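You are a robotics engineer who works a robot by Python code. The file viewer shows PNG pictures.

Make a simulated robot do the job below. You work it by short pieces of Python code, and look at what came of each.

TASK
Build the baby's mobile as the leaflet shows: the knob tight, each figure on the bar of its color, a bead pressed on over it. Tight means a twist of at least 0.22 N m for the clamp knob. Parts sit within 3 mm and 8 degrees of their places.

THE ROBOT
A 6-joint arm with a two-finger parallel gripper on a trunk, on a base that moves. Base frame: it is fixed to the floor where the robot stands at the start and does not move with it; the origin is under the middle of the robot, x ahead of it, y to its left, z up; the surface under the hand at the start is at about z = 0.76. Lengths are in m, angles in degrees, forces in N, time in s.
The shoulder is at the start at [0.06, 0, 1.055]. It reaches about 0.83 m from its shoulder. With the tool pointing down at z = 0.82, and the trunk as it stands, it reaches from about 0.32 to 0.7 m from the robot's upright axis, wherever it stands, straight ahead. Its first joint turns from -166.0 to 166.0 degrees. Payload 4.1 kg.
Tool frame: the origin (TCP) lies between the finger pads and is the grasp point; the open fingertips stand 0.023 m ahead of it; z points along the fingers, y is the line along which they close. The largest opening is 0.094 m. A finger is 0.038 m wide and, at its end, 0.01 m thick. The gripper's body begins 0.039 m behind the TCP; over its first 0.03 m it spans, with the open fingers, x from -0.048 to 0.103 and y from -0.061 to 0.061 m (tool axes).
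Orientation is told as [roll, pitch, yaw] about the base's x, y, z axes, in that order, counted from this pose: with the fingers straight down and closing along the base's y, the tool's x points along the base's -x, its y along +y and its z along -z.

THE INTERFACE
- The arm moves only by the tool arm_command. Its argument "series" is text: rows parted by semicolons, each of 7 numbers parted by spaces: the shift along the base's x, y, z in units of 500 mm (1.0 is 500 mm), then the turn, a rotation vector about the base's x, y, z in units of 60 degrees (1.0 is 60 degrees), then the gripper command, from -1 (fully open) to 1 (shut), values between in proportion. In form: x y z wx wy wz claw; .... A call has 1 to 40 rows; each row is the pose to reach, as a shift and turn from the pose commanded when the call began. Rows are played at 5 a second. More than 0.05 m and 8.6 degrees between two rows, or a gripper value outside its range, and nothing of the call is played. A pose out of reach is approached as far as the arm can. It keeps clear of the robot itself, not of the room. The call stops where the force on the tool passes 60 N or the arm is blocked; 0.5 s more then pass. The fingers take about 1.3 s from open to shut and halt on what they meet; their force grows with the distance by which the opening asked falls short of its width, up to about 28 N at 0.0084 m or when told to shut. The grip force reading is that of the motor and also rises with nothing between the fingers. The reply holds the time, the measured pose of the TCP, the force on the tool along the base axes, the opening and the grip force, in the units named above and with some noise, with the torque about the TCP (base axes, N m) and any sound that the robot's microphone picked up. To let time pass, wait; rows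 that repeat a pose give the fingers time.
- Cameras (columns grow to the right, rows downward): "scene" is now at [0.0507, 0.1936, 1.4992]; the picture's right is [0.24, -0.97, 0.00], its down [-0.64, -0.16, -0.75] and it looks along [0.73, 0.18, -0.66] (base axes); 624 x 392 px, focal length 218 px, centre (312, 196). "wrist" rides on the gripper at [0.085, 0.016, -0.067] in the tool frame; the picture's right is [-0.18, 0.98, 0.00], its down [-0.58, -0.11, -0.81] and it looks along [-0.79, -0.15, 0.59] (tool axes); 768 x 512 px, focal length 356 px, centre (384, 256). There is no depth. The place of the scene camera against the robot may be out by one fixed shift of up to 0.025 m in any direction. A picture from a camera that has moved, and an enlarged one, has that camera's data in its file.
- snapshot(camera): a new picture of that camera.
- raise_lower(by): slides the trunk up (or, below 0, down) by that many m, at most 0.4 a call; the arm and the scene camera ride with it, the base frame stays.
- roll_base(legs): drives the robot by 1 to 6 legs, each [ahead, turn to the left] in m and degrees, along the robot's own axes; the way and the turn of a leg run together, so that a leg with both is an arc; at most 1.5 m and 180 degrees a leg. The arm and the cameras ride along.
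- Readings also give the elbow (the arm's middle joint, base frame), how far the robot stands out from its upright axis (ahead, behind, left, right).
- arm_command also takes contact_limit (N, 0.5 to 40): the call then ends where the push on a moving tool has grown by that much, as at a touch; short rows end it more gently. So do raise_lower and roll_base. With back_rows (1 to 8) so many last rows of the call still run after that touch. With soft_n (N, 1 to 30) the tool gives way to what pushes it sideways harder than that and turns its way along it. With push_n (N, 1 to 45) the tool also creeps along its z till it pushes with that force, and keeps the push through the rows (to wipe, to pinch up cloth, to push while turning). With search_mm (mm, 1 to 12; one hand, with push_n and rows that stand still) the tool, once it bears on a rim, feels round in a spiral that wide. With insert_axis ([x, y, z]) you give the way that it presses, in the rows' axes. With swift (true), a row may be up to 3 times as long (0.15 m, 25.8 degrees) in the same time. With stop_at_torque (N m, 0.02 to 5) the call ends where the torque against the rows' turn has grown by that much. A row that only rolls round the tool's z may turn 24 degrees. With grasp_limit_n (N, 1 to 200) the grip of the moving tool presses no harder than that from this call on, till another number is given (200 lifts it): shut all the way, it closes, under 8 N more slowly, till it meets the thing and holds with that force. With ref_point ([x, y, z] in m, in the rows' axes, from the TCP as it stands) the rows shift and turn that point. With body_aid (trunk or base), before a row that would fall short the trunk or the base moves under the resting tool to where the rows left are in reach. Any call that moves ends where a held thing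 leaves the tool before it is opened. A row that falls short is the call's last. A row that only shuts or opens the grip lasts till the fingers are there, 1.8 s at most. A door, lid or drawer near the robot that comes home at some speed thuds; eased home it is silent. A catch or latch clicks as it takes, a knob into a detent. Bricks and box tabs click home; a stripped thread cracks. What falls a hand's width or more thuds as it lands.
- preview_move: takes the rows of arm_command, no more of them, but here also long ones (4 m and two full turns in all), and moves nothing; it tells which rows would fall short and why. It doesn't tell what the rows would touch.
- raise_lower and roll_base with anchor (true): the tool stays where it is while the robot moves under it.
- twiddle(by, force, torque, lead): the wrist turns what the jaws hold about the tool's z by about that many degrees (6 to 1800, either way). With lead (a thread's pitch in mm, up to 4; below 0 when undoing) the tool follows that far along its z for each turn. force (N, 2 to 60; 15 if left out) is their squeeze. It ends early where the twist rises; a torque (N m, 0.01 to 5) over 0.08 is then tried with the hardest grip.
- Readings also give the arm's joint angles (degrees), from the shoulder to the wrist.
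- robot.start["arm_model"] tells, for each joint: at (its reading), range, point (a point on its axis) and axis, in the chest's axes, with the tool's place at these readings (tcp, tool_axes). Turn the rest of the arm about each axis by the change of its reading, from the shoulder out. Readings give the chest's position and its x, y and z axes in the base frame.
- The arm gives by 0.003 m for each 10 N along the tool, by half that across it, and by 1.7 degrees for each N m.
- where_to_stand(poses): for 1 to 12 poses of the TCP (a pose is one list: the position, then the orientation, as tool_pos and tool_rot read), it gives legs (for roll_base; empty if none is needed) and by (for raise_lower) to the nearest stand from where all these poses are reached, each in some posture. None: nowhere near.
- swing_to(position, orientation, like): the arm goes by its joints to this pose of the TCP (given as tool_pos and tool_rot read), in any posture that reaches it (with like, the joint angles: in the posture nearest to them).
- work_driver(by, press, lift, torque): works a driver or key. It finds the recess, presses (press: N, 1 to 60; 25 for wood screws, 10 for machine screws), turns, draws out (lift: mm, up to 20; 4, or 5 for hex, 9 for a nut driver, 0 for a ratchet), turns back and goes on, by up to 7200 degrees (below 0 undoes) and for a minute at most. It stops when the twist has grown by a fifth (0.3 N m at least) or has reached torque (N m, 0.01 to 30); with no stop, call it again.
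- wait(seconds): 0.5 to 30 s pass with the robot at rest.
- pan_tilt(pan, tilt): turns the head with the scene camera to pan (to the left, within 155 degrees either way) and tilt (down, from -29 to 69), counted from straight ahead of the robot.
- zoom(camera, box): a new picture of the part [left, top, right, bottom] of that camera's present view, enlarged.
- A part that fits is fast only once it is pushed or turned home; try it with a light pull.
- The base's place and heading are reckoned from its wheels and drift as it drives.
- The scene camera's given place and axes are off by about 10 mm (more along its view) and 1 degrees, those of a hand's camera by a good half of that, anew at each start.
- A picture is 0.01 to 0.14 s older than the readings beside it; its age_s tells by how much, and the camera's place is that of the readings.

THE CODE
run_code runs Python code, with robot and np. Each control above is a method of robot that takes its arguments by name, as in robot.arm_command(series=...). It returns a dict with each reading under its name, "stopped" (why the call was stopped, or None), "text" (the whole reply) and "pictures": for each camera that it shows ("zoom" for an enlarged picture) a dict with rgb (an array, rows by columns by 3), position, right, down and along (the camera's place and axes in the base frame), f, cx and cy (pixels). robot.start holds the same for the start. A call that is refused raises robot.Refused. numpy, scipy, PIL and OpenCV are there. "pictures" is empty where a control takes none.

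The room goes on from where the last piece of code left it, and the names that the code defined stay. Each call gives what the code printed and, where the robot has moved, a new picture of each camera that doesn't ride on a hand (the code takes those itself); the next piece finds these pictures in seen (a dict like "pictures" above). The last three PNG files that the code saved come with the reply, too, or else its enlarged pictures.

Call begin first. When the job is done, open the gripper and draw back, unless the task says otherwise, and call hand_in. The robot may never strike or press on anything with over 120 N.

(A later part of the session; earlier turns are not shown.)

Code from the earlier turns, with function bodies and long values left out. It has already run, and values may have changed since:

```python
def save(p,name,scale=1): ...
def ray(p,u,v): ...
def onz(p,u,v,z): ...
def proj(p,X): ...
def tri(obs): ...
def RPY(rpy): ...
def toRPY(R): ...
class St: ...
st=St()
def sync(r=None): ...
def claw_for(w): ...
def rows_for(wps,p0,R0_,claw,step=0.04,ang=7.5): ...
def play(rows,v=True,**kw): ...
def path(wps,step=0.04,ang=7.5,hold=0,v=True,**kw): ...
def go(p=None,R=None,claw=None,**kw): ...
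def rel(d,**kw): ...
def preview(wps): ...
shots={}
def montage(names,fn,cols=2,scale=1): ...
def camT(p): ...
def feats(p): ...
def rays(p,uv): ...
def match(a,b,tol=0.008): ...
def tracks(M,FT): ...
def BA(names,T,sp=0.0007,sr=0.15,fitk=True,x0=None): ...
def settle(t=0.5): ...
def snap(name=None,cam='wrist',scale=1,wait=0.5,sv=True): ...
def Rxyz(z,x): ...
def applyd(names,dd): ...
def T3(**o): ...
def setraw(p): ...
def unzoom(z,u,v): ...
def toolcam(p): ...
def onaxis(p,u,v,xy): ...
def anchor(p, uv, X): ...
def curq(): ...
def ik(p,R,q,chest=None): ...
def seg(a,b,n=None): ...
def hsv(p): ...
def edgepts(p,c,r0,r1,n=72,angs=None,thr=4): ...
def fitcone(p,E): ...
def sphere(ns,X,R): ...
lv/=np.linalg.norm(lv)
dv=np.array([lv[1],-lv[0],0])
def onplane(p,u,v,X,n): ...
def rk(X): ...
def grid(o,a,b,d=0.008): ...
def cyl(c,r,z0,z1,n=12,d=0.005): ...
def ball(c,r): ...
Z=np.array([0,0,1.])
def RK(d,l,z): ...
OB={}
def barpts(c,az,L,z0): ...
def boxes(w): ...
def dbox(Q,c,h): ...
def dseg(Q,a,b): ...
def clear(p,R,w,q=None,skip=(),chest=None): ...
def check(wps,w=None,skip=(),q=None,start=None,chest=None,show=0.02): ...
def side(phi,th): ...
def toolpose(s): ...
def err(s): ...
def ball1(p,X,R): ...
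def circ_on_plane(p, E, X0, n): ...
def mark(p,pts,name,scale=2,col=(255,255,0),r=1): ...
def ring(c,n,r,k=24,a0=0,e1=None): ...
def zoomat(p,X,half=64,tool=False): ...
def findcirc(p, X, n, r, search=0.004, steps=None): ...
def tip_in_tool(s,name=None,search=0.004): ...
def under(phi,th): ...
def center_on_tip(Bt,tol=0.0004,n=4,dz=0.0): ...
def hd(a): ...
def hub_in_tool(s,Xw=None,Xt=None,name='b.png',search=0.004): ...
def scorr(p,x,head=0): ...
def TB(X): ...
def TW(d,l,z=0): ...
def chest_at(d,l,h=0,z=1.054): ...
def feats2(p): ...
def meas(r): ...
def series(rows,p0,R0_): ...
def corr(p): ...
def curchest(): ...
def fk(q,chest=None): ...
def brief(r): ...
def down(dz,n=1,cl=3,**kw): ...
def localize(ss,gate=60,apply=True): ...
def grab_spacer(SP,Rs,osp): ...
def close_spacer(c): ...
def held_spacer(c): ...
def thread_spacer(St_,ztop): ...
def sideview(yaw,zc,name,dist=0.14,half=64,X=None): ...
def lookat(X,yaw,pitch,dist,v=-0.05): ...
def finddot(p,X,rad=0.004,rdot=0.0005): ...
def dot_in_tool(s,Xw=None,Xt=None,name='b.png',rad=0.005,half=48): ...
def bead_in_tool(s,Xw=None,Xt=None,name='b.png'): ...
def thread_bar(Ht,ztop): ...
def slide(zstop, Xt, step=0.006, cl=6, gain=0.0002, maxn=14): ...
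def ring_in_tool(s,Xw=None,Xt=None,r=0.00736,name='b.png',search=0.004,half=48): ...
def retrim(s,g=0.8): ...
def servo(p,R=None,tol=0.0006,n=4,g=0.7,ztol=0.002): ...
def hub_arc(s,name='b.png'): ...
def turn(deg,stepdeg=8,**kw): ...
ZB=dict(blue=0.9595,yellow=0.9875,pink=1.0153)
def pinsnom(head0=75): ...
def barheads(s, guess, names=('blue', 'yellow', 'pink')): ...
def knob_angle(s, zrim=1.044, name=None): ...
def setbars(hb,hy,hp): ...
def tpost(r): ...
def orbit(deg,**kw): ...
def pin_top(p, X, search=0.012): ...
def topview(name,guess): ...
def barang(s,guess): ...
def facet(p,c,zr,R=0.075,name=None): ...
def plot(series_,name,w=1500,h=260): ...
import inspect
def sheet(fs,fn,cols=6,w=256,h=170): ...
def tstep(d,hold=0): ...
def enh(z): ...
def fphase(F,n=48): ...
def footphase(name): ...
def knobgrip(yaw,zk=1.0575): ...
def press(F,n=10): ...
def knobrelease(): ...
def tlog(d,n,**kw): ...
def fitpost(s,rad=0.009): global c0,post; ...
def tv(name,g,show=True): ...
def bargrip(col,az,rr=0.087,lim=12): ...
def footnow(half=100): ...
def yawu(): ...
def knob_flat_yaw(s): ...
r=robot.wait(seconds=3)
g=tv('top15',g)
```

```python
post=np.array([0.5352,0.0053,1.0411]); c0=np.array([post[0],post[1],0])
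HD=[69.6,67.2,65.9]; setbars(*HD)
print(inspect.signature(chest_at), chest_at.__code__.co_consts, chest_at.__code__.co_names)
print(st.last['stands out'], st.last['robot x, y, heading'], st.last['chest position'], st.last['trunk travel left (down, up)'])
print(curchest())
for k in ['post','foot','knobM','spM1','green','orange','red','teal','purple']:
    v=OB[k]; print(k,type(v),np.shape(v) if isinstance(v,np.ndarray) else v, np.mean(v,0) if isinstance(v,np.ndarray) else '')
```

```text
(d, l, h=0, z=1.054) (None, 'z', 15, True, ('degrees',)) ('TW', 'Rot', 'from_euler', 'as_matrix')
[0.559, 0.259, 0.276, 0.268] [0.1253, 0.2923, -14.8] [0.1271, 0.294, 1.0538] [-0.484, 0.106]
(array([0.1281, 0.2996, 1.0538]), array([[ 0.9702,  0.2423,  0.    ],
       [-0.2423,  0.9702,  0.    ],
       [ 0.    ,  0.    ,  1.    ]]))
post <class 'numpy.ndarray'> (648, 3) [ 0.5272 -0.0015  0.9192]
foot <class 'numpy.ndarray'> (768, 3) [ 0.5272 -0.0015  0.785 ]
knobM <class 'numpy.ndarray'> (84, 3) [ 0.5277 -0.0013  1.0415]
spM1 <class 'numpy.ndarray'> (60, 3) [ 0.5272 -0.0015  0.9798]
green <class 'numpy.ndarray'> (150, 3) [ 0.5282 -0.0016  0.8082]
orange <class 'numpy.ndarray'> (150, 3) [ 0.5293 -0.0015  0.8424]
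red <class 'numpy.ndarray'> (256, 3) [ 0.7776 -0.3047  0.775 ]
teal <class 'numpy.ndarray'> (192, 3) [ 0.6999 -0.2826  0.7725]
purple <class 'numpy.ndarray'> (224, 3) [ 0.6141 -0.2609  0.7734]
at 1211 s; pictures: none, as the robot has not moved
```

```python
def recentre():
    for k in ['post','foot','knobM','spM1','spM2','green','orange']:
        OB[k]=OB[k]+np.r_[post[:2]-OB[k][:,:2].mean(0),0]
    setbars(*HD)
recentre()
PIN={'B1':('blue',0),'B2':('blue',180),'Y1':('yellow',0),'Y2':('yellow',180),'P1':('pink',0),'P2':('pink',180)}
def pinaz(k):
    col,a=PIN[k]; i=['blue','yellow','pink'].index(col); return (HD[i]+60*i+a+180)%360-180
def pinpos(k,z=0.0235):
    return np.array([post[0],post[1],0])+0.11*hd(pinaz(k))+np.array([0,0,ZB[PIN[k][0]]+z])
for k in PIN: print(k,round(pinaz(k),1),pinpos(k).round(4),TB(pinpos(k)).round(3))
print(RK(0,0,0.89),RK(-0.033,0.05,0.885),dv,lv)
for stn in [(0.03,0.19),(0.03,0.25)]:
    print('stance',stn); ch=chest_at(*stn)
    for i in [0,5]:
        check([(RK(-0.033,0.05*i,1.0),RPY([0,0,165])),(RK(-0.033,0.05*i,0.885),RPY([0,0,165])),(RK(-0.085,0.05*i,0.897),RPY([0,0,165])),(RK(-0.085,0.05*i,1.15),RPY([0,0,165]))],w=0.02,skip=('fig%d'%(i+1),),chest=ch,q=np.array([30,10,110,0,60,-150.]),start=(RK(-0.033,0.05*i,1.01),RPY([0,0,165])))
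    for k in PIN:
        az=pinaz(k); p=pinpos(k,0.0115)+0.033*hd(az)+[0,0,-0.004]; R=RPY([0,0,az])
        print(k); check([(p+0.05*hd(az)+[0,0,0.015],R),(p,R)],w=0.02,chest=ch,q=np.array([0,10,110,0,60,-az-15.]),start=(p+0.05*hd(az)+[0,0,0.15],R))
```

```text
B1 69.6 [0.5735 0.1084 0.983 ] [0.526 0.253 0.983]
B2 -110.4 [ 0.4969 -0.0978  0.983 ] [0.505 0.034 0.983]
Y1 127.2 [0.4687 0.0929 1.011 ] [0.429 0.211 1.011]
Y2 -52.8 [ 0.6017 -0.0823  1.011 ] [0.603 0.076 1.011]
P1 -174.1 [ 0.4258 -0.006   1.0388] [0.413 0.104 1.039]
P2 5.9 [0.6446 0.0166 1.0388] [0.618 0.183 1.039]
[0.48   0.2364 0.89  ] [0.4607 0.2931 0.885 ] [ 0.9676 -0.2524  0.    ] [0.2524 0.9676 0.    ]
stance (0.03, 0.19)
[0.448 0.245 1.   ] q [ -30.    1.  129.    0.   50. -150.] err 0.0000 jump 60 {}
[0.448 0.245 0.885] q [ -30.   18.  134.    0.   29. -150.] err 0.0000 jump 3 {'rack': (5, 'fin-'), 'fig2': (19, 'fin-')}
[0.398 0.258 0.897] q [ -35.   10.  142.    0.   28. -145.] err 0.0000 jump 2 {'rack': (18, 'fin-')}
[0.398 0.258 1.15 ] q [ -35.  -17.  119.    0.   78. -145.] err 0.0000 jump 3 {}
[0.511 0.487 1.   ] q [ -56.   29.   90.    0.   61. -124.] err 0.0000 jump 86 {}
[0.511 0.487 0.885] q [ -56.   40.   94.    0.   46. -124.] err 0.0000 jump 2 {'rack': (5, 'fin-'), 'fig5': (19, 'fin+')}
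[0.461 0.5   0.897] q [ -61.   35.  101.    0.   44. -119.] err 0.0000 jump 2 {'rack': (18, 'fin-')}
[0.461 0.5   1.15 ] q [ -61.   18.   80.    0.   82. -119.] err 0.0000 jump 2 {}
B1
[0.602 0.186 0.982] q [-18.  26.  99.   0.  56. -66.] err 0.0000 jump 22 {}
[0.585 0.139 0.967] q [-12.  24. 104.   0.  52. -72.] err 0.0000 jump 2 {'blueM': (6, 'fin+'), 'knobM': (12, 'cam'), 'pinkM': (13, 'cam')}
B2
[ 0.468 -0.176  0.982] q [30. 27. 97.  0. 56. 65.] err 0.0000 jump 30 {}
[ 0.485 -0.129  0.967] q [ 25.  25. 103.   0.  52.  71.] err 0.0000 jump 2 {'blueM': (6, 'fin-'), 'knobM': (12, 'cam'), 'pinkM': (13, 'cam')}
Y1
[0.419 0.159 1.01 ] q [ -15.   -7.  136.    0.   52. -127.] err 0.0000 jump 26 {}
[0.449 0.119 0.995] q [  -8.    0.  131.    0.   49. -135.] err 0.0000 jump 2 {'yellowM': (6, 'fin-'), 'knobM': (12, 'cam')}
Y2
[ 0.652 -0.148  1.01 ] q [16. 51. 52.  0. 78. 22.] err 0.0001 jump 91 {}
[ 0.622 -0.109  0.995] q [14. 40. 72.  0. 67. 24.] err 0.0000 jump 6 {'yellowM': (6, 'fin+'), 'knobM': (12, 'cam')}
P1
[ 0.343 -0.015  1.038] q [ 25. -12. 135.   0.  57. 134.] err 0.0000 jump 29 {}
[ 0.393 -0.009  1.023] q [ 18.  -4. 130.   0.  54. 141.] err 0.0000 jump 2 {'pinkM': (6, 'fin+')}
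P2
[0.727 0.025 1.038] q [ -2.  52.  45.   0.  83. -19.] err 0.0162 jump 90 {}
[0.677 0.02  1.023] q [ -0.  40.  68.   0.  72. -20.] err 0.0000 jump 7 {'pinkM': (6, 'fin+')}
stance (0.03, 0.25)
[0.448 0.245 1.   ] q [ -20.   -3.  134.    0.   50. -160.] err 0.0001 jump 50 {}
[0.448 0.245 0.885] q [ -20.   15.  139.    0.   27. -160.] err 0.0000 jump 3 {'rack': (5, 'fin-'), 'fig2': (19, 'fin-')}
[0.398 0.258 0.897] q [ -24.    6.  147.    0.   26. -156.] err 0.0087 jump 2 {'rack': (18, 'fin-')}
[0.398 0.258 1.15 ] q [ -24.  -23.  124.    0.   79. -156.] err 0.0058 jump 3 {}
[0.511 0.487 1.   ] q [ -52.   21.  102.    0.   57. -128.] err 0.0000 jump 82 {}
[0.511 0.487 0.885] q [ -52.   33.  106.    0.   41. -128.] err 0.0000 jump 2 {'rack': (5, 'fin-'), 'fig5': (19, 'fin+')}
[0.461 0.5   0.897] q [ -57.   28.  113.    0.   39. -123.] err 0.0000 jump 2 {'rack': (18, 'fin-')}
[0.461 0.5   1.15 ] q [ -57.    8.   93.    0.   79. -123.] err 0.0000 jump 2 {}
B1
[0.602 0.186 0.982] q [-11.  23. 102.   0.  54. -74.] err 0.0000 jump 18 {}
[0.585 0.139 0.967] q [ -5.  23. 106.   0.  51. -80.] err 0.0000 jump 2 {'blueM': (6, 'fin+'), 'knobM': (12, 'cam'), 'pinkM': (13, 'cam')}
B2
[ 0.468 -0.176  0.982] q [36. 32. 88.  0. 59. 59.] err 0.0000 jump 36 {}
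[ 0.485 -0.129  0.967] q [31. 29. 96.  0. 55. 64.] err 0.0000 jump 2 {'blueM': (6, 'fin-'), 'knobM': (12, 'cam'), 'pinkM': (13, 'cam')}
Y1
[0.419 0.159 1.01 ] q [  -3.   -9.  137.    0.   52. -140.] err 0.0001 jump 28 {}
[0.449 0.119 0.995] q [   3.   -0.  131.    0.   49. -146.] err 0.0000 jump 2 {'yellowM': (6, 'fin-'), 'knobM': (12, 'cam')}
Y2
[ 0.652 -0.148  1.01 ] q [ 21. 118.   2.   0. 115.  17.] err 0.4879 jump 90 {'table': (-72, 'fore'), 'foot': (-49, 'fore'), 'pinkM': (-21, 'fore0'), 'green': (-21, 'fore'), 'orange': (-11, 'fore'), 'post': (-3, 'fore'), 'knobM': (6, 'fore0')}
[ 0.622 -0.109  0.995] q [ 20. 118.   2.   0. 115.  18.] err 0.4555 jump 1 {'table': (-72, 'fore'), 'foot': (-49, 'fore'), 'green': (-32, 'fore'), 'orange': (-20, 'fore'), 'post': (-14, 'fore'), 'yellowM': (6, 'fin+'), 'knobM': (12, 'cam')}
P1
[ 0.343 -0.015  1.038] q [ 36.  -7. 130.   0.  57. 124.] err 0.0001 jump 36 {}
[ 0.393 -0.009  1.023] q [ 28.   0. 125.   0.  54. 131.] err 0.0000 jump 2 {'pinkM': (6, 'fin+')}
P2
[0.727 0.025 1.038] q [  4.  52.  45.   0.  83. -24.] err 0.0239 jump 90 {}
[0.677 0.02  1.023] q [  6.  40.  67.   0.  72. -27.] err 0.0000 jump 7 {'pinkM': (6, 'fin+')}
at 1211 s; pictures: none, as the robot has not moved
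```

```python
r=go(TW(0.45,0.30,1.22),[0,25,-25],-1,hold=1)
def drive(legs):
    r=robot.roll_base(legs=legs); st.last=r; sync(r); print(r['stopped'], r['robot x, y, heading']); return r
ch=curchest(); print(TB(ch[0]), np.degrees(np.arctan2(ch[1][1,0],ch[1][0,0]))+15)
r=drive([[-0.30,0],[0,-46],[0.205,0],[0,45]])
ch=curchest(); print(TB(ch[0]), np.degrees(np.arctan2(ch[1][1,0],ch[1][0,0]))+15)
```

```text
t=1212.7 pos=[0.5132 0.1743 1.219 ] rot=[ -0.3  25.3 -25.3] F=[-0.1, -0.4, -1.0] T=[0.03, 0.0, -0.03] w=0.0939 g=0.1
[0.046 0.323 1.054] 0.9749976007348291
None [-0.0598, 0.1873, -16.7]
[-0.105  0.171  1.053] -1.270433593365798
at 1220 s; pictures: scene
```

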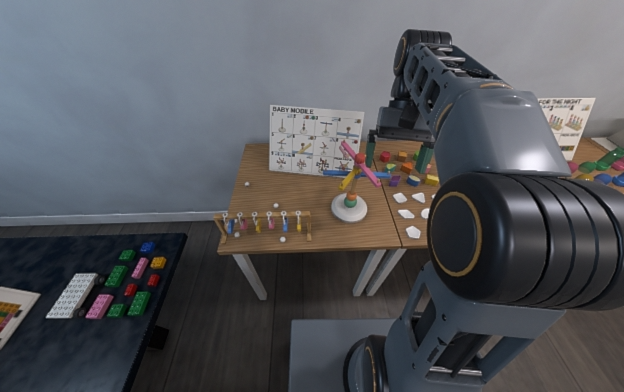

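```python
r=drive([[0,1.5],[0.15,0]])
ch=curchest(); print(TB(ch[0]), np.degrees(np.arctan2(ch[1][1,0],ch[1][0,0]))+15)
r=go(TW(0.50,0.33,1.17),[0,25,-15],-1,hold=2); sA=snap('locA',sv=False)
r=go(TW(0.50,0.42,1.10),[0,30,-15],-1,hold=2); sB=snap('locB')
print(localize([sA,sB]))
ch=curchest(); print(TB(ch[0]), np.degrees(np.arctan2(ch[1][1,0],ch[1][0,0]))+15)
```

```text
None [0.0791, 0.15, -15.5]
[0.039 0.173 1.054] 0.2147016970618818
t=1223.5 pos=[0.5677 0.1891 1.1719] rot=[  0.1  25.3 -14.9] F=[1.3, -0.7, -0.1] T=[0.04, 0.01, -0.01] w=0.0939 g=0.1 | mean force: [0.79, 0.68, 0.29]
t=1225.3 pos=[0.5906 0.2757 1.0975] rot=[  0.1  30.2 -14.7] F=[0.1, 0.0, 0.0] T=[-0.05, -0.04, 0.01] w=0.0939 g=0.1 | mean force: [0.08, 0.25, -0.09]
localize 202 137 shift mm [3.5 4.7] deg 0.53
True
[0.042 0.174 1.055] 0.7506599361998525
at 1226 s; pictures: scene, locB.png
```

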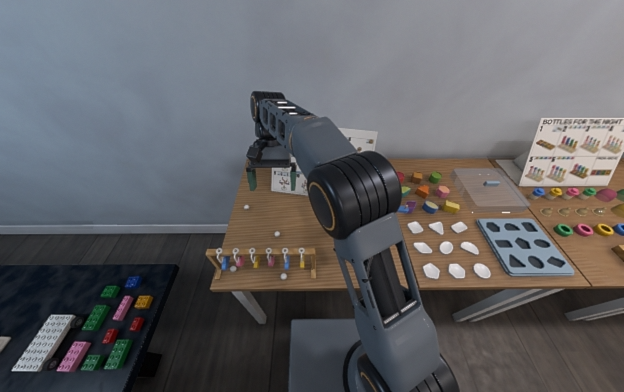

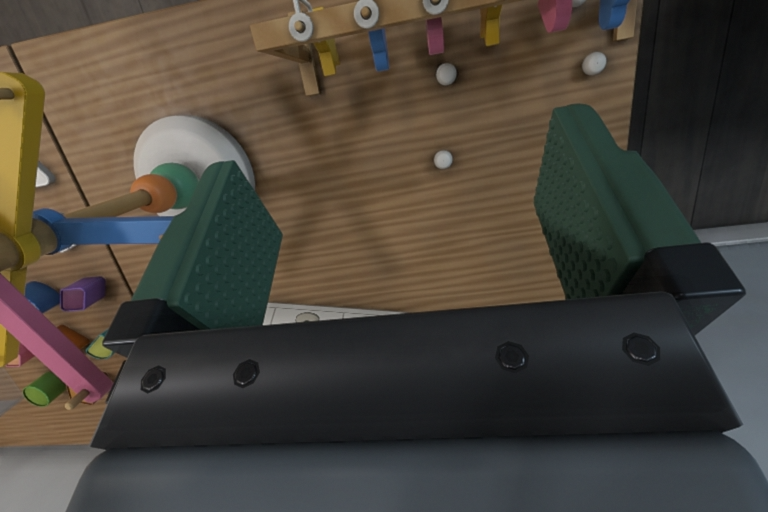

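```python
print(st.last['joint angles'])
pA=RK(-0.033,0.05,1.10)
r=go(pA,[0,0,60],claw_for(0.026),v=False)
r=go(pA,[0,0,165],hold=1); print(st.last['joint angles'])
check([(RK(-0.033,0.05,0.93),RPY([0,0,165]))],w=0.026)
r=go(RK(-0.033,0.05,0.93),[0,0,165],hold=2)
s=snap('f2a'); print(err(s))
z=zoomat(s,RK(0,0.05,0.89),half=64); shots['f2az']=z
mark(z,[RK(0,0.05,0.897),RK(-0.0225,0.05,0.891)]+list(ring(RK(0,0.05,0.893),Z,0.011)),'b.png',scale=1,r=1)
```

```text
[-26.4, 35.3, 0.0, 67.1, 13.4, 104.6, 26.6]
t=1231.5 pos=[0.4592 0.293  1.1005] rot=[  0.   -0.1 164.9] F=[-0.1, -0.2, 0.2] T=[-0.01, 0.0, 0.0] w=0.0258 g=0.0
[-39.6, -2.6, 0.0, 114.1, 0.1, 68.6, -139.7]
[0.461 0.293 0.93 ] q [ -40.   14.  127.    0.   38. -140.] err 0.0000 jump 3 {'fig2': (17, 'tip-'), 'rack': (18, 'tip-')}
t=1233.1 pos=[0.4614 0.291  0.9299] rot=[  0.   -0.2 164.9] F=[0.4, 0.0, -0.4] T=[0.0, 0.02, 0.0] w=0.0258 g=0.1 | mean force: [0.63, -0.23, -0.57]
[ 0.16 -1.44 -0.42 -0.01  0.1   0.04]
at 1234 s; pictures: scene, f2a.png, b.png
```

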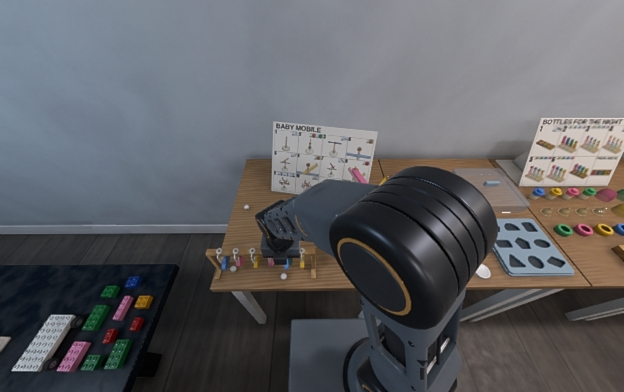

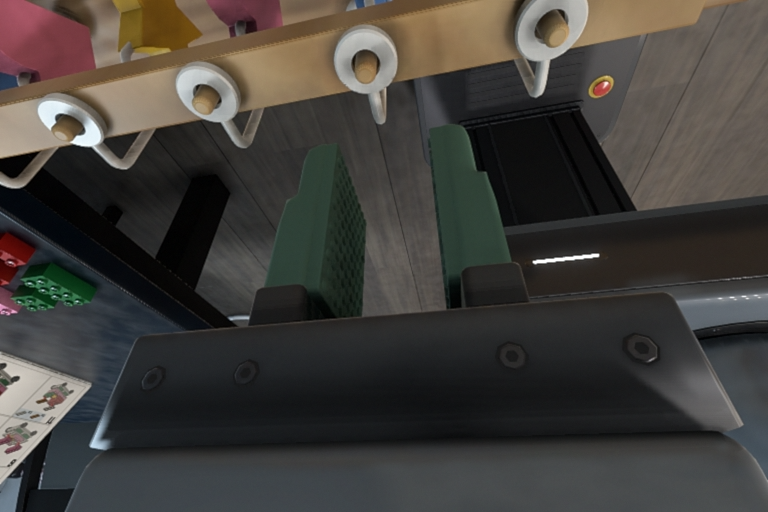

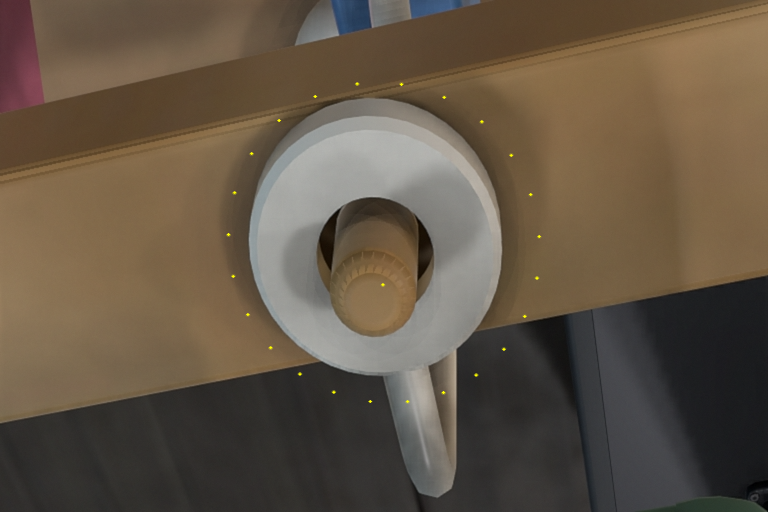

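```python
r=go(RK(-0.033,0.0,0.96),[0,0,165],hold=2)
r=go(RK(-0.035,-0.01,0.93),[0,0,165],hold=2)
s2=snap('f2b',sv=False)
z2=zoomat(s2,RK(-0.005,0.05,0.88),half=80); shots['f2bz']=z2; save(z2,'a.png')
# view from the front-left, camera near the robot
r=go(RK(-0.035,0.0,1.02),[0,0,165],v=False)
r=go(RK(-0.035,0.10,1.05),[0,0,60],v=False)
p_,R_=lookat(RK(-0.01,0.05,0.865),-60,20,0.15)
print(p_,toRPY(R_)); check([(p_,R_)],w=0.09)
```

```text
t=1234.7 pos=[0.4499 0.2413 0.9594] rot=[ -0.1  -0.1 165. ] F=[0.2, -0.4, 1.5] T=[0.02, -0.02, -0.01] w=0.0258 g=0.1 | mean force: [-0.25, -0.34, 0.21]
t=1235.4 pos=[0.4423 0.2337 0.9302] rot=[  0.   -0.2 165. ] F=[-0.4, -0.2, 0.7] T=[-0.02, 0.02, 0.02] w=0.0258 g=0.0 | mean force: [0.48, 0.12, -0.65]
[0.4796 0.3112 0.9021] [  0.  20. -60.]
[0.48  0.311 0.902] q [-32.  24. 121.  29.  43.  55.] err 0.0001 jump 3 {'rack': (-4, 'tip+'), 'fig3': (1, 'tip+'), 'fig4': (8, 'tip+'), 'fig2': (19, 'tip-')}
at 1240 s; pictures: scene, a.png
```

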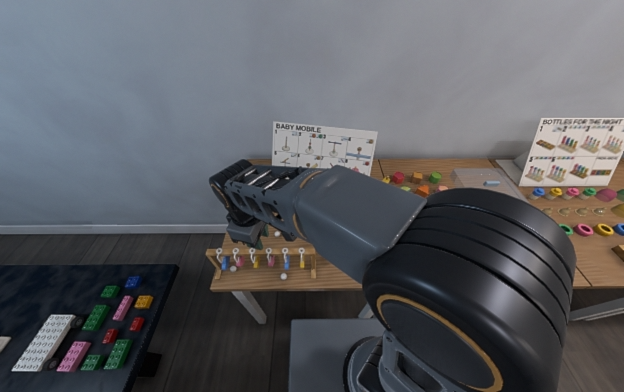

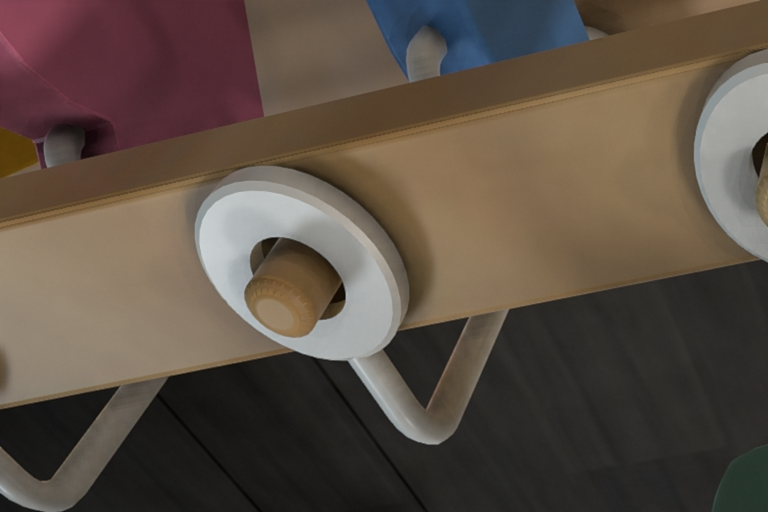

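```python
for yaw,pit,dist in [(-75,10,0.22),(-70,20,0.24),(-80,25,0.24)]:
    p_,R_=lookat(RK(-0.01,0.05,0.865),yaw,pit,dist); print(yaw,pit,dist); check([(p_+[0,0,0.08],R_),(p_,R_)],w=0.09)
```

```text
-75 10 0.22
[0.483 0.363 1.03 ] q [-43.  10. 112.  12.  56.  97.] err 0.0000 jump 4 {}
[0.483 0.363 0.95 ] q [-43.  19. 117.  14.  43.  93.] err 0.0000 jump 2 {}
-70 20 0.24
[0.481 0.358 1.059] q [-38.   8. 111.  23.  61.  83.] err 0.0001 jump 4 {}
[0.481 0.358 0.979] q [-38.  15. 117.  27.  49.  76.] err 0.0000 jump 2 {}
-80 25 0.24
[0.495 0.347 1.064] q [-34.   7. 112.  29.  59.  85.] err 0.0001 jump 3 {}
[0.495 0.347 0.984] q [-34.  15. 118.  34.  48.  76.] err 0.0000 jump 2 {}
at 1240 s; pictures: none, as the robot has not moved
```

```python
p_,R_=lookat(RK(-0.01,0.05,0.865),-65,20,0.23)
r=go(p_+[0,0,0.08],R_,-1,v=False)
r=go(p_,R_,hold=2)
s3=snap('f2c')
z3=zoomat(s3,RK(-0.005,0.05,0.855),half=85); shots['f2cz']=z3; save(z3,'b.png',scale=2)
```

```text
t=1245.0 pos=[0.4729 0.3541 0.97  ] rot=[  0.   20.2 -65. ] F=[1.5, 0.3, 0.4] T=[-0.01, -0.01, -0.01] w=0.0938 g=0.1 | mean force: [0.61, 0.55, -0.98]
at 1245 s; pictures: scene, f2c.png, b.png
```

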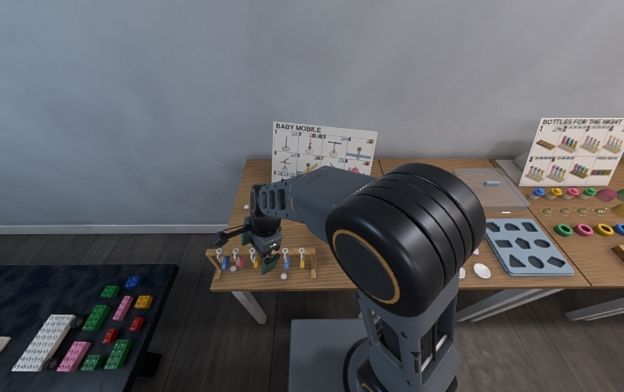

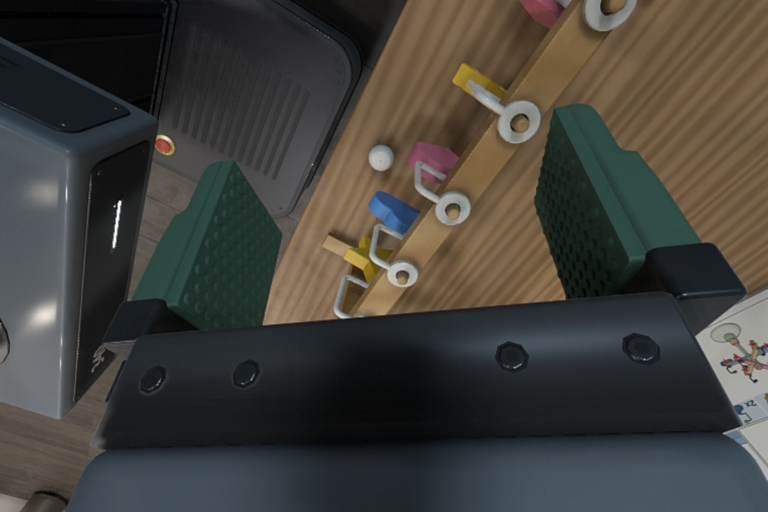

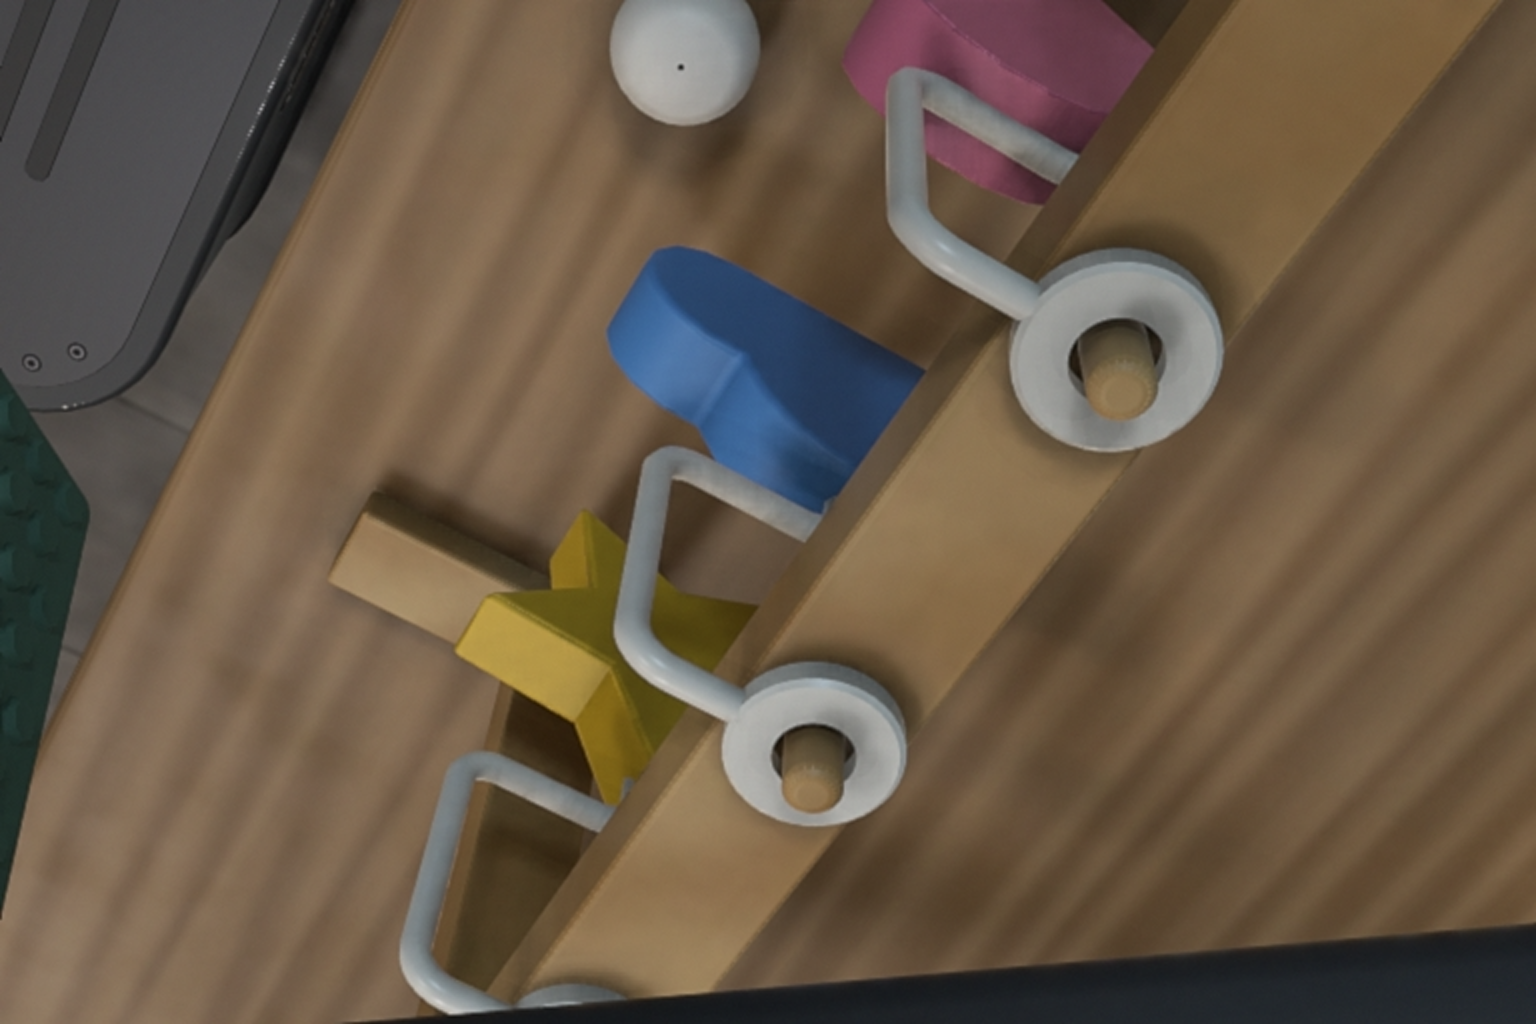

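```python
za,zb,zc=shots['f2az'],shots['f2bz'],shots['f2cz']
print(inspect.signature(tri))
def tri2(obs):
    A=np.zeros((3,3)); b=np.zeros(3); L=[]
    for p,u,v in obs:
        d=np.array(p['along'])+np.array(p['right'])*(u-p['cx'])/p['f']+np.array(p['down'])*(v-p['cy'])/p['f']; d/=np.linalg.norm(d); o=np.array(p['position']); Mx=np.eye(3)-np.outer(d,d); A+=Mx; b+=Mx@o; L.append((o,Mx))
    X=np.linalg.solve(A,b); return X,[round(1000*np.linalg.norm(Mx@(X-o)),2) for o,Mx in L]
Xp,e=tri2([(za,372,301),(zb,277,313),(zc,812/2,792/2)]); print('pin top',rk(Xp).round(4),e)
Xe,e=tri2([(za,376,250),(zb,298,277),(zc,812/2,753/2)]); print('eye top',rk(Xe).round(4),e)
for nm,(u,v) in dict(bendtop=(628,655),bendbot=(660,455),vert1=(634,620),vert2=(653,490),low=(810,523),hor=(730,703),cloudtip=(630,330),cloudtop=(826,510)).items():
    print(nm,(rk(onplane(zc,u/2,v/2,Xe,lv))-rk(Xe)).round(4))
for nm,(u,v) in dict(bendtop=(428,432),low=(487,317),hor=(368,362),stem=(427,40),stem2=(424,75)).items():
    print(nm,(rk(onplane(zb,u,v,Xe,lv))-rk(Xe)).round(4))
for r_ in [0.0039,0.0040,0.0041,0.0042,0.0088,0.009]:
    print(r_,findcirc(za,Xe,Z,r_,search=0.001))
```

```text
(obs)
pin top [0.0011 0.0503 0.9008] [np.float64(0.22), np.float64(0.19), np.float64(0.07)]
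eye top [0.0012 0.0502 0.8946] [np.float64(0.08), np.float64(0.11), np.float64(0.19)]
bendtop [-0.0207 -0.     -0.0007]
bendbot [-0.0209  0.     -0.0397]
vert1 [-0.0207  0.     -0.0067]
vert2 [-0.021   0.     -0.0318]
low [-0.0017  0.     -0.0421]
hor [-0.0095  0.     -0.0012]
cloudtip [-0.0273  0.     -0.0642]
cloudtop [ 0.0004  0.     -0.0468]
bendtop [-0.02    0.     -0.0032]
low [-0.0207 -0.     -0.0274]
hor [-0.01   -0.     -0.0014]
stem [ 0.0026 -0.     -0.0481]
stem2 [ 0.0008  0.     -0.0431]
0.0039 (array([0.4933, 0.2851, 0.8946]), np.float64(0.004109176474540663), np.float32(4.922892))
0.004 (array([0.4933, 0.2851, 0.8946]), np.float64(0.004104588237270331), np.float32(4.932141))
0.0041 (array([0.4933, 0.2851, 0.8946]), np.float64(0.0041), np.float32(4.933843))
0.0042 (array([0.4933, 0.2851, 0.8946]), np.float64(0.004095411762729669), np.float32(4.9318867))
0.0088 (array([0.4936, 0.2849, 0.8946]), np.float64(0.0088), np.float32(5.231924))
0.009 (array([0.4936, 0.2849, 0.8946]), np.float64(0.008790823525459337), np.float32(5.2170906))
at 1245 s; pictures: none, as the robot has not moved
```

```python
from scipy.ndimage import map_coordinates, gaussian_filter
from scipy.optimize import minimize
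def projN(p,X):
    X=np.atleast_2d(X)-np.array(p['position']); z=X@np.array(p['along'])
    return np.c_[p['cx']+p['f']*(X@np.array(p['right']))/z, p['cy']+p['f']*(X@np.array(p['down']))/z]
def gradimg(p,sig=1.2):
    a=np.sqrt(p['rgb'].astype(float)+4)
    gx=np.stack([gaussian_filter(a[...,c],sig,order=(0,1)) for c in range(3)]); gy=np.stack([gaussian_filter(a[...,c],sig,order=(1,0)) for c in range(3)])
    return gx,gy
def basis(n):
    n=np.array(n,float); n/=np.linalg.norm(n); e1=np.cross(n,[0,1,0.]) if abs(n[1])<0.9 else np.cross(n,[1,0,0.]); e1/=np.linalg.norm(e1); return e1,np.cross(n,e1),n
AA=np.radians(np.arange(0,360,3.))
def circ_score(p,G,X,n,rs,cap=0.25):
    e1,e2,n=basis(n); tot=0
    for r_,h,wt in rs:
        P_=X+h*n+r_*(np.outer(np.cos(AA),e1)+np.outer(np.sin(AA),e2)); uv=projN(p,P_)
        t=np.roll(uv,-1,0)-np.roll(uv,1,0); t/=np.linalg.norm(t,axis=1)[:,None]
        co=[uv[:,1]-0.5,uv[:,0]-0.5]
        g=np.sqrt(sum((map_coordinates(G[0][c],co,order=1)*t[:,1]-map_coordinates(G[1][c],co,order=1)*t[:,0])**2 for c in range(3)))
        tot+=wt*np.mean(g/(g+cap))
    return tot
def fitrings(p,X0,n,rs,search=0.003,rng=0.003,step=0.0003):
    G2=gradimg(p,3.0); G1=gradimg(p,1.2); o=np.array(p['position']); w=(X0-o)/np.linalg.norm(X0-o); a1,a2,_=basis(w)
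    best=(-1,None)
    for x in np.arange(-search,search+1e-9,step):
        for y in np.arange(-search,search+1e-9,step):
            sc=circ_score(p,G2,X0+x*a1+y*a2,n,rs,0.1)
            if sc>best[0]: best=(sc,X0+x*a1+y*a2)
    X=best[1]; w=(X-o)/np.linalg.norm(X-o); res=[]
    for d0 in ([0] if rng==0 else [-rng,0,rng]):
        v=np.array([0,0,d0*1000/20.])
        for G,cap in ((G2,0.1),(G1,0.25)):
            f=lambda v:-circ_score(p,G,X+(v[0]*a1+v[1]*a2+(20*v[2]*w if rng else 0))/1000,n,rs,cap)
            m=minimize(f,v,method='Nelder-Mead',options=dict(initial_simplex=v+np.r_[np.zeros((1,3)),0.08*np.eye(3)],xatol=0.002,fatol=1e-5)); v=m.x
        res.append((m.fun,X+(v[0]*a1+v[1]*a2+(20*v[2]*w if rng else 0))/1000))
    res.sort(key=lambda t:t[0]); return res[0][1],-res[0][0]
EYE=[(0.0041,0,1),(0.0088,0,1)]
for z in (za,zb,zc):
    X,sc=fitrings(z,Xe+[0.001,0.0005,0],Z,EYE,search=0.002); print(((X-Xe)*1000).round(2),round(sc,3))
for rr_ in (0.0018,0.002,0.0022):
  for z in (za,zb):
    X,sc=fitrings(z,Xp+[0.0005,0.0005,0],Z,[(rr_,0,1),(0.003,-0.0012,1)],search=0.0015,rng=0); print(rr_,((X-Xp)*1000).round(2),round(sc,3))
mark(za,list(ring(Xe,Z,0.0041))+list(ring(Xe,Z,0.0088))+list(ring(Xp,Z,0.002))+list(ring(Xp-[0,0,0.0012],Z,0.003)),'a.png',scale=2,r=1)
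```

```text
[-0.25  0.22  0.17] 1.363
[ 0.25 -1.04  1.25] 1.437
[-0.44  1.56  2.55] 1.551
0.0018 [-0.32  0.67  0.39] 0.77
0.0018 [-0.06  0.27 -0.06] 1.27
0.002 [-0.33  0.5   0.35] 0.855
0.002 [-0.07  0.25 -0.08] 1.231
0.0022 [-0.22  0.24  0.24] 1.013
0.0022 [ 0.01  0.11 -0.22] 1.191
at 1245 s; pictures: a.png
```

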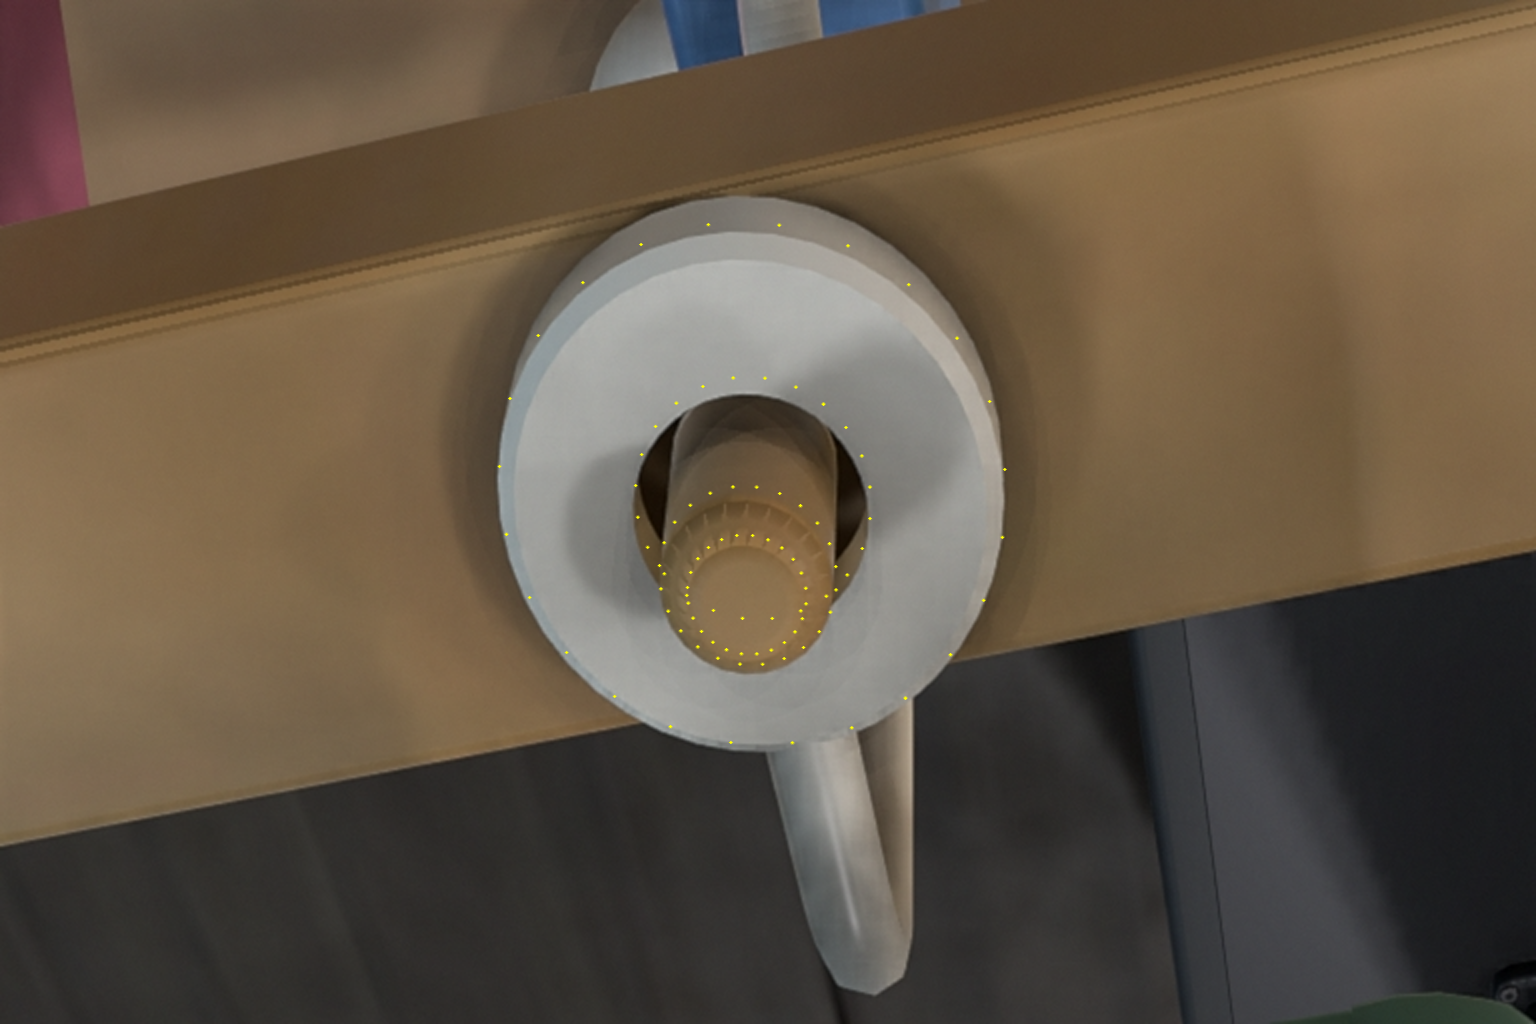

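```python
EYE=[(0.0041,0,1),(0.0083,0,0.4),(0.0089,-0.0006,1)]
PINR=[(0.002,0,0.7),(0.003,-0.001,1)]
ZE=0.8946; OFF=0.032
def wire_az(z,Xe,az0,show=None):
    # brightness contrast along the horizontal wire, 10..19 mm from the eye centre
    a=z['rgb'].astype(float).min(2); a=gaussian_filter(a,1.5); best=[]
    for az in np.arange(az0-25,az0+25.1,0.5):
        u=hd(az); t=hd(az+90); rr_=np.linspace(0.011,0.0185,12)
        def smp(o):
            uv=projN(z,Xe+np.outer(rr_,u)+o*t+[0,0,-0.0015]); return map_coordinates(a,[uv[:,1]-.5,uv[:,0]-.5],order=1).mean()
        best.append((abs(smp(0.0012)-smp(0.0019))+abs(smp(-0.0012)-smp(-0.0019))+0.3*smp(0),az))
    return max(best)[1]
def overfig(i):
    X0=RK(0.0012,0.05*(i-1)+0.0002,ZE); pA=X0+OFF*hd(165)
    y=toRPY(st.R)[2]
    p1=np.r_[pA[:2],1.12]
    if st.p[2]<1.11: go(np.r_[st.p[:2],1.12],v=False)
    yu=(y+195)%360-195   # unwrapped yaw within -195..165
    n=int(np.ceil(abs(165-yu)/100)); p0=st.p.copy()
    wps=[(p0+(np.r_[p1[:2],max(p0[2],1.12)]-p0)*k/n,RPY([0,0,yu+(165-yu)*k/n]),claw_for(0.022)) for k in range(1,n+1)] if n else []
    for w_ in wps: path([w_],v=False)
    r=go(np.r_[pA[:2],0.926],[0,0,165],claw_for(0.022),hold=2,v=False)
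    s=snap('fg',sv=False); z=zoomat(s,X0-0.003*dv,half=64)
    Xe,sc=fitrings(z,X0,Z,EYE,search=0.003)
    az=wire_az(z,Xe,165); print('eye',(rk(Xe)).round(4),round(sc,2),'wire az',az,'err',err(s),st.last['joint angles'])
    mark(z,list(ring(Xe,Z,0.0041))+list(ring(Xe,Z,0.0089))+[Xe+t*hd(az)+[0,0,-0.0015] for t in (0.012,0.015,0.018,0.0205)],'a.png',scale=1,r=1)
    return Xe,az,s
Xe,az,s=overfig(2)
```

```text
eye [0.0015 0.0488 0.8945] 1.71 wire az 165.5 err [-2.77  1.26  0.08  0.04 -0.02 -0.07] [-40.0, 14.7, 0.0, 127.3, 0.0, 37.9, -139.3]
at 1257 s; pictures: scene, a.png
```

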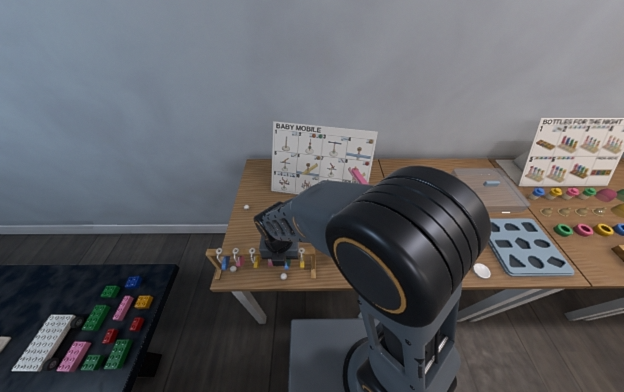

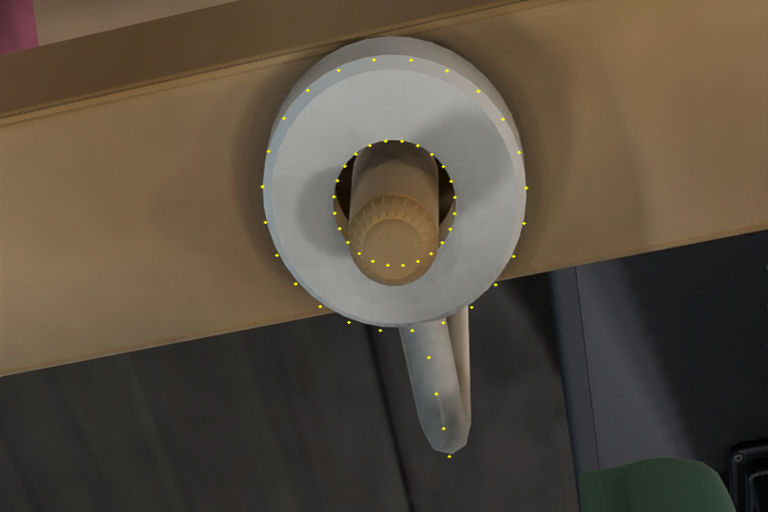

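```python
ET=np.array([OFF,0.0004,-0.003])
def eye_tool(s,Xt,name=None,search=0.003,rng=0.002):
    p,R=toolpose(s); X0=p+R@Xt
    z=zoomat(s,X0,half=64); X,sc=fitrings(z,X0,Z,EYE,search=search,rng=rng)
    if name: mark(z,list(ring(X,Z,0.0041))+list(ring(X-[0,0,0.0006],Z,0.0089)),name,scale=1,r=1)
    return R.T@(X-p),X,sc,z
def nudge(d,**kw):
    return go(st.p+np.array(d),hold=2,v=False,**kw)
def alignfig(Xe,az):
    R=RPY([0,0,az]); pg=Xe-R@ET
    r=go(pg+[0,0,0.012],R,hold=1,v=False)
    r=go(pg,R,hold=2,v=False,contact_limit=4); 
    if r['stopped']: print('STOP',r['stopped'])
    for k in range(5):
        s=snap('fg',sv=False,wait=0.3); p,R_=toolpose(s); Xt,X,sc,z=eye_tool(s,R_.T@(Xe-p),'a.png',search=0.002)
        d=Xt-ET; print('eye in tool',(Xt*1000).round(2),round(sc,2))
        if abs(d[0])<0.001 and abs(d[1])<0.0005 and abs(d[2])<0.0015: break
        nudge(0.8*(R_@d))
    return Xt
Xt=alignfig(Xe,az); save(shots['fg'],'b.png')
```

```text
Traceback (most recent call last):
  File "code169", line 20, in <module>
    Xt=alignfig(Xe,az); save(shots['fg'],'b.png')
  File "code169", line 15, in alignfig
    s=snap('fg',sv=False,wait=0.3); p,R_=toolpose(s); Xt,X,sc,z=eye_tool(s,R_.T@(Xe-p),'a.png',search=0.002)
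  File "code10", line 12, in snap
    if wait: settle(wait)
             ~~~~~~^^^^^^
  File "code10", line 10, in settle
    st.last=robot.wait(seconds=t); return st.last
            ~~~~~~~~~~^^^^^^^^^^^
Refused: 0.3 is not a number from 0.5 to 30
at 1259 s; pictures: scene
```

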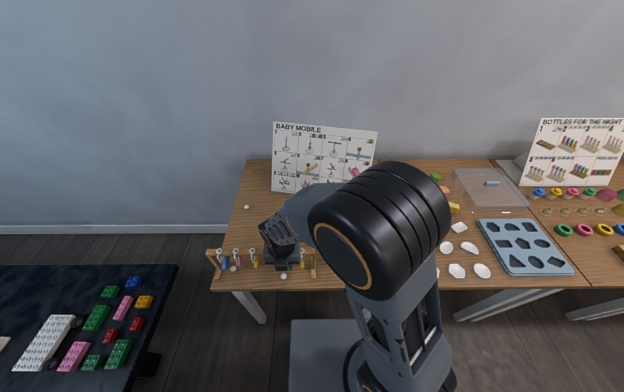

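```python
def centrefig(Xe):
    for k in range(6):
        s=snap('fg',sv=False); p,R_=toolpose(s); Xt,X,sc,z=eye_tool(s,R_.T@(Xe-p),'a.png',search=0.002)
        d=Xt-ET; print('eye in tool',(Xt*1000).round(2),round(sc,2))
        if abs(d[0])<0.001 and abs(d[1])<0.0006 and abs(d[2])<0.002: break
        nudge(0.8*(R_@d))
    return Xt
def alignfig(Xe,az):
    R=RPY([0,0,az]); pg=Xe-R@ET
    r=go(pg+[0,0,0.012],R,hold=1,v=False)
    r=go(pg,R,hold=2,v=False,contact_limit=4); 
    if r['stopped']: print('STOP',r['stopped'])
    return centrefig(Xe)
Xt=centrefig(Xe); save(shots['fg'],'b.png')
```

```text
eye in tool [34.93  0.51 -1.65] 1.61
eye in tool [32.73 -0.23 -2.51] 1.58
eye in tool [32.01 -1.33 -4.48] 1.55
eye in tool [30.95  0.54 -1.72] 1.56
eye in tool [32.04  0.69 -3.5 ] 1.55
at 1264 s; pictures: scene, a.png, b.png
```

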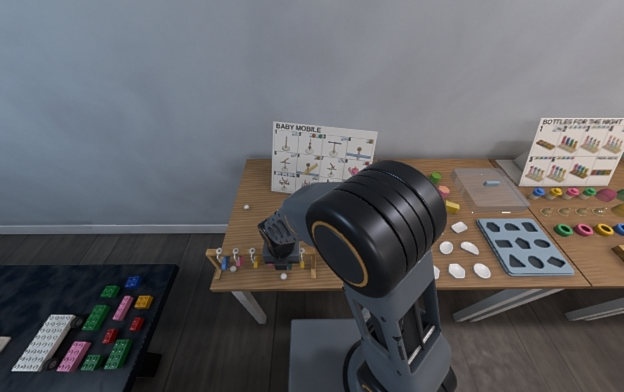

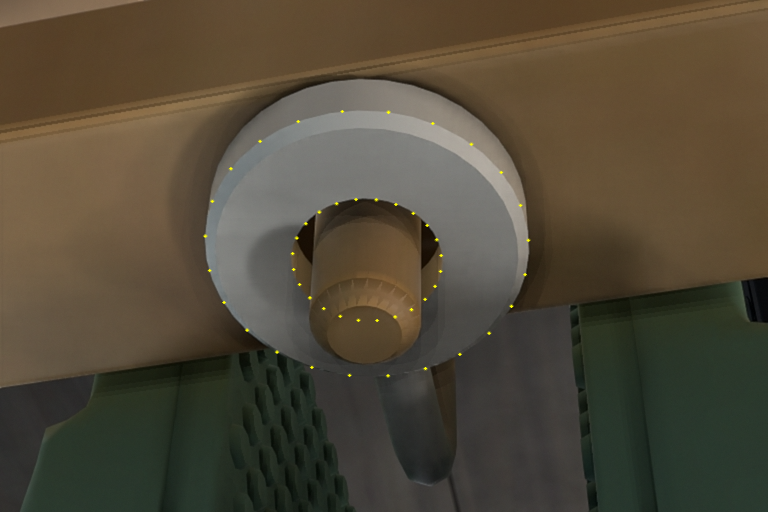

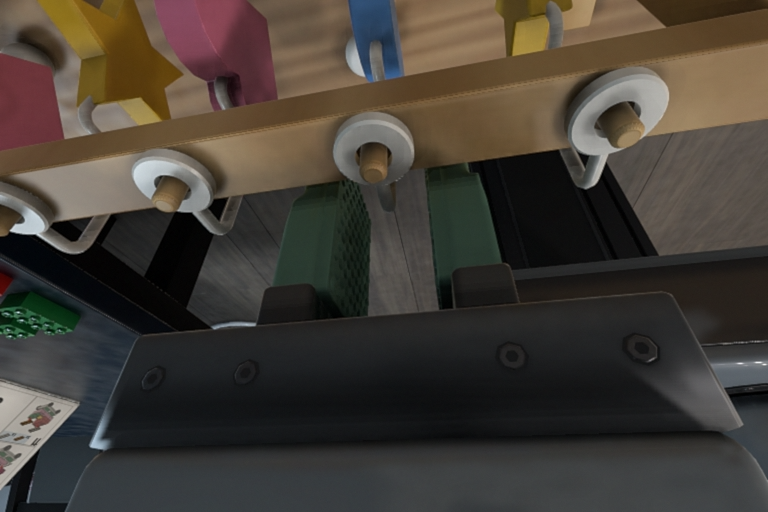

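```python
r=go(claw=claw_for(0.008),hold=2,v=False)
r=go(claw=1,grasp_limit_n=20,hold=4)
s=snap('fg',sv=False); Xt,X,sc,z=eye_tool(s,Xt,'a.png'); print((Xt*1000).round(2),sc)
r=rel([0,0,0.013],contact_limit=3,hold=2)
s=snap('fh'); Xt,X,sc,z=eye_tool(s,Xt,'b.png'); print((Xt*1000).round(2),sc,X)
```

```text
t=1267.0 pos=[0.4627 0.293  0.8911] rot=[ -0.1  -0.  165.5] F=[0.1, -1.1, -0.5] T=[0.03, 0.0, -0.02] w=0.0037 g=16.5 | mean force: [-0.07, -0.16, -0.09]
[31.93  0.1  -3.68] 1.6312367950911744
t=1268.7 pos=[0.464  0.2907 0.9037] rot=[ -0.1  -0.  165.5] F=[-0.1, -1.0, -0.6] T=[0.02, 0.02, -0.02] w=0.0037 g=15.8 | mean force: [0.21, 0.2, -0.01]
[31.02 -0.1  -4.59] 1.7366751829862177 [0.4937 0.2837 0.9089]
at 1269 s; pictures: scene, a.png, fh.png, b.png
```

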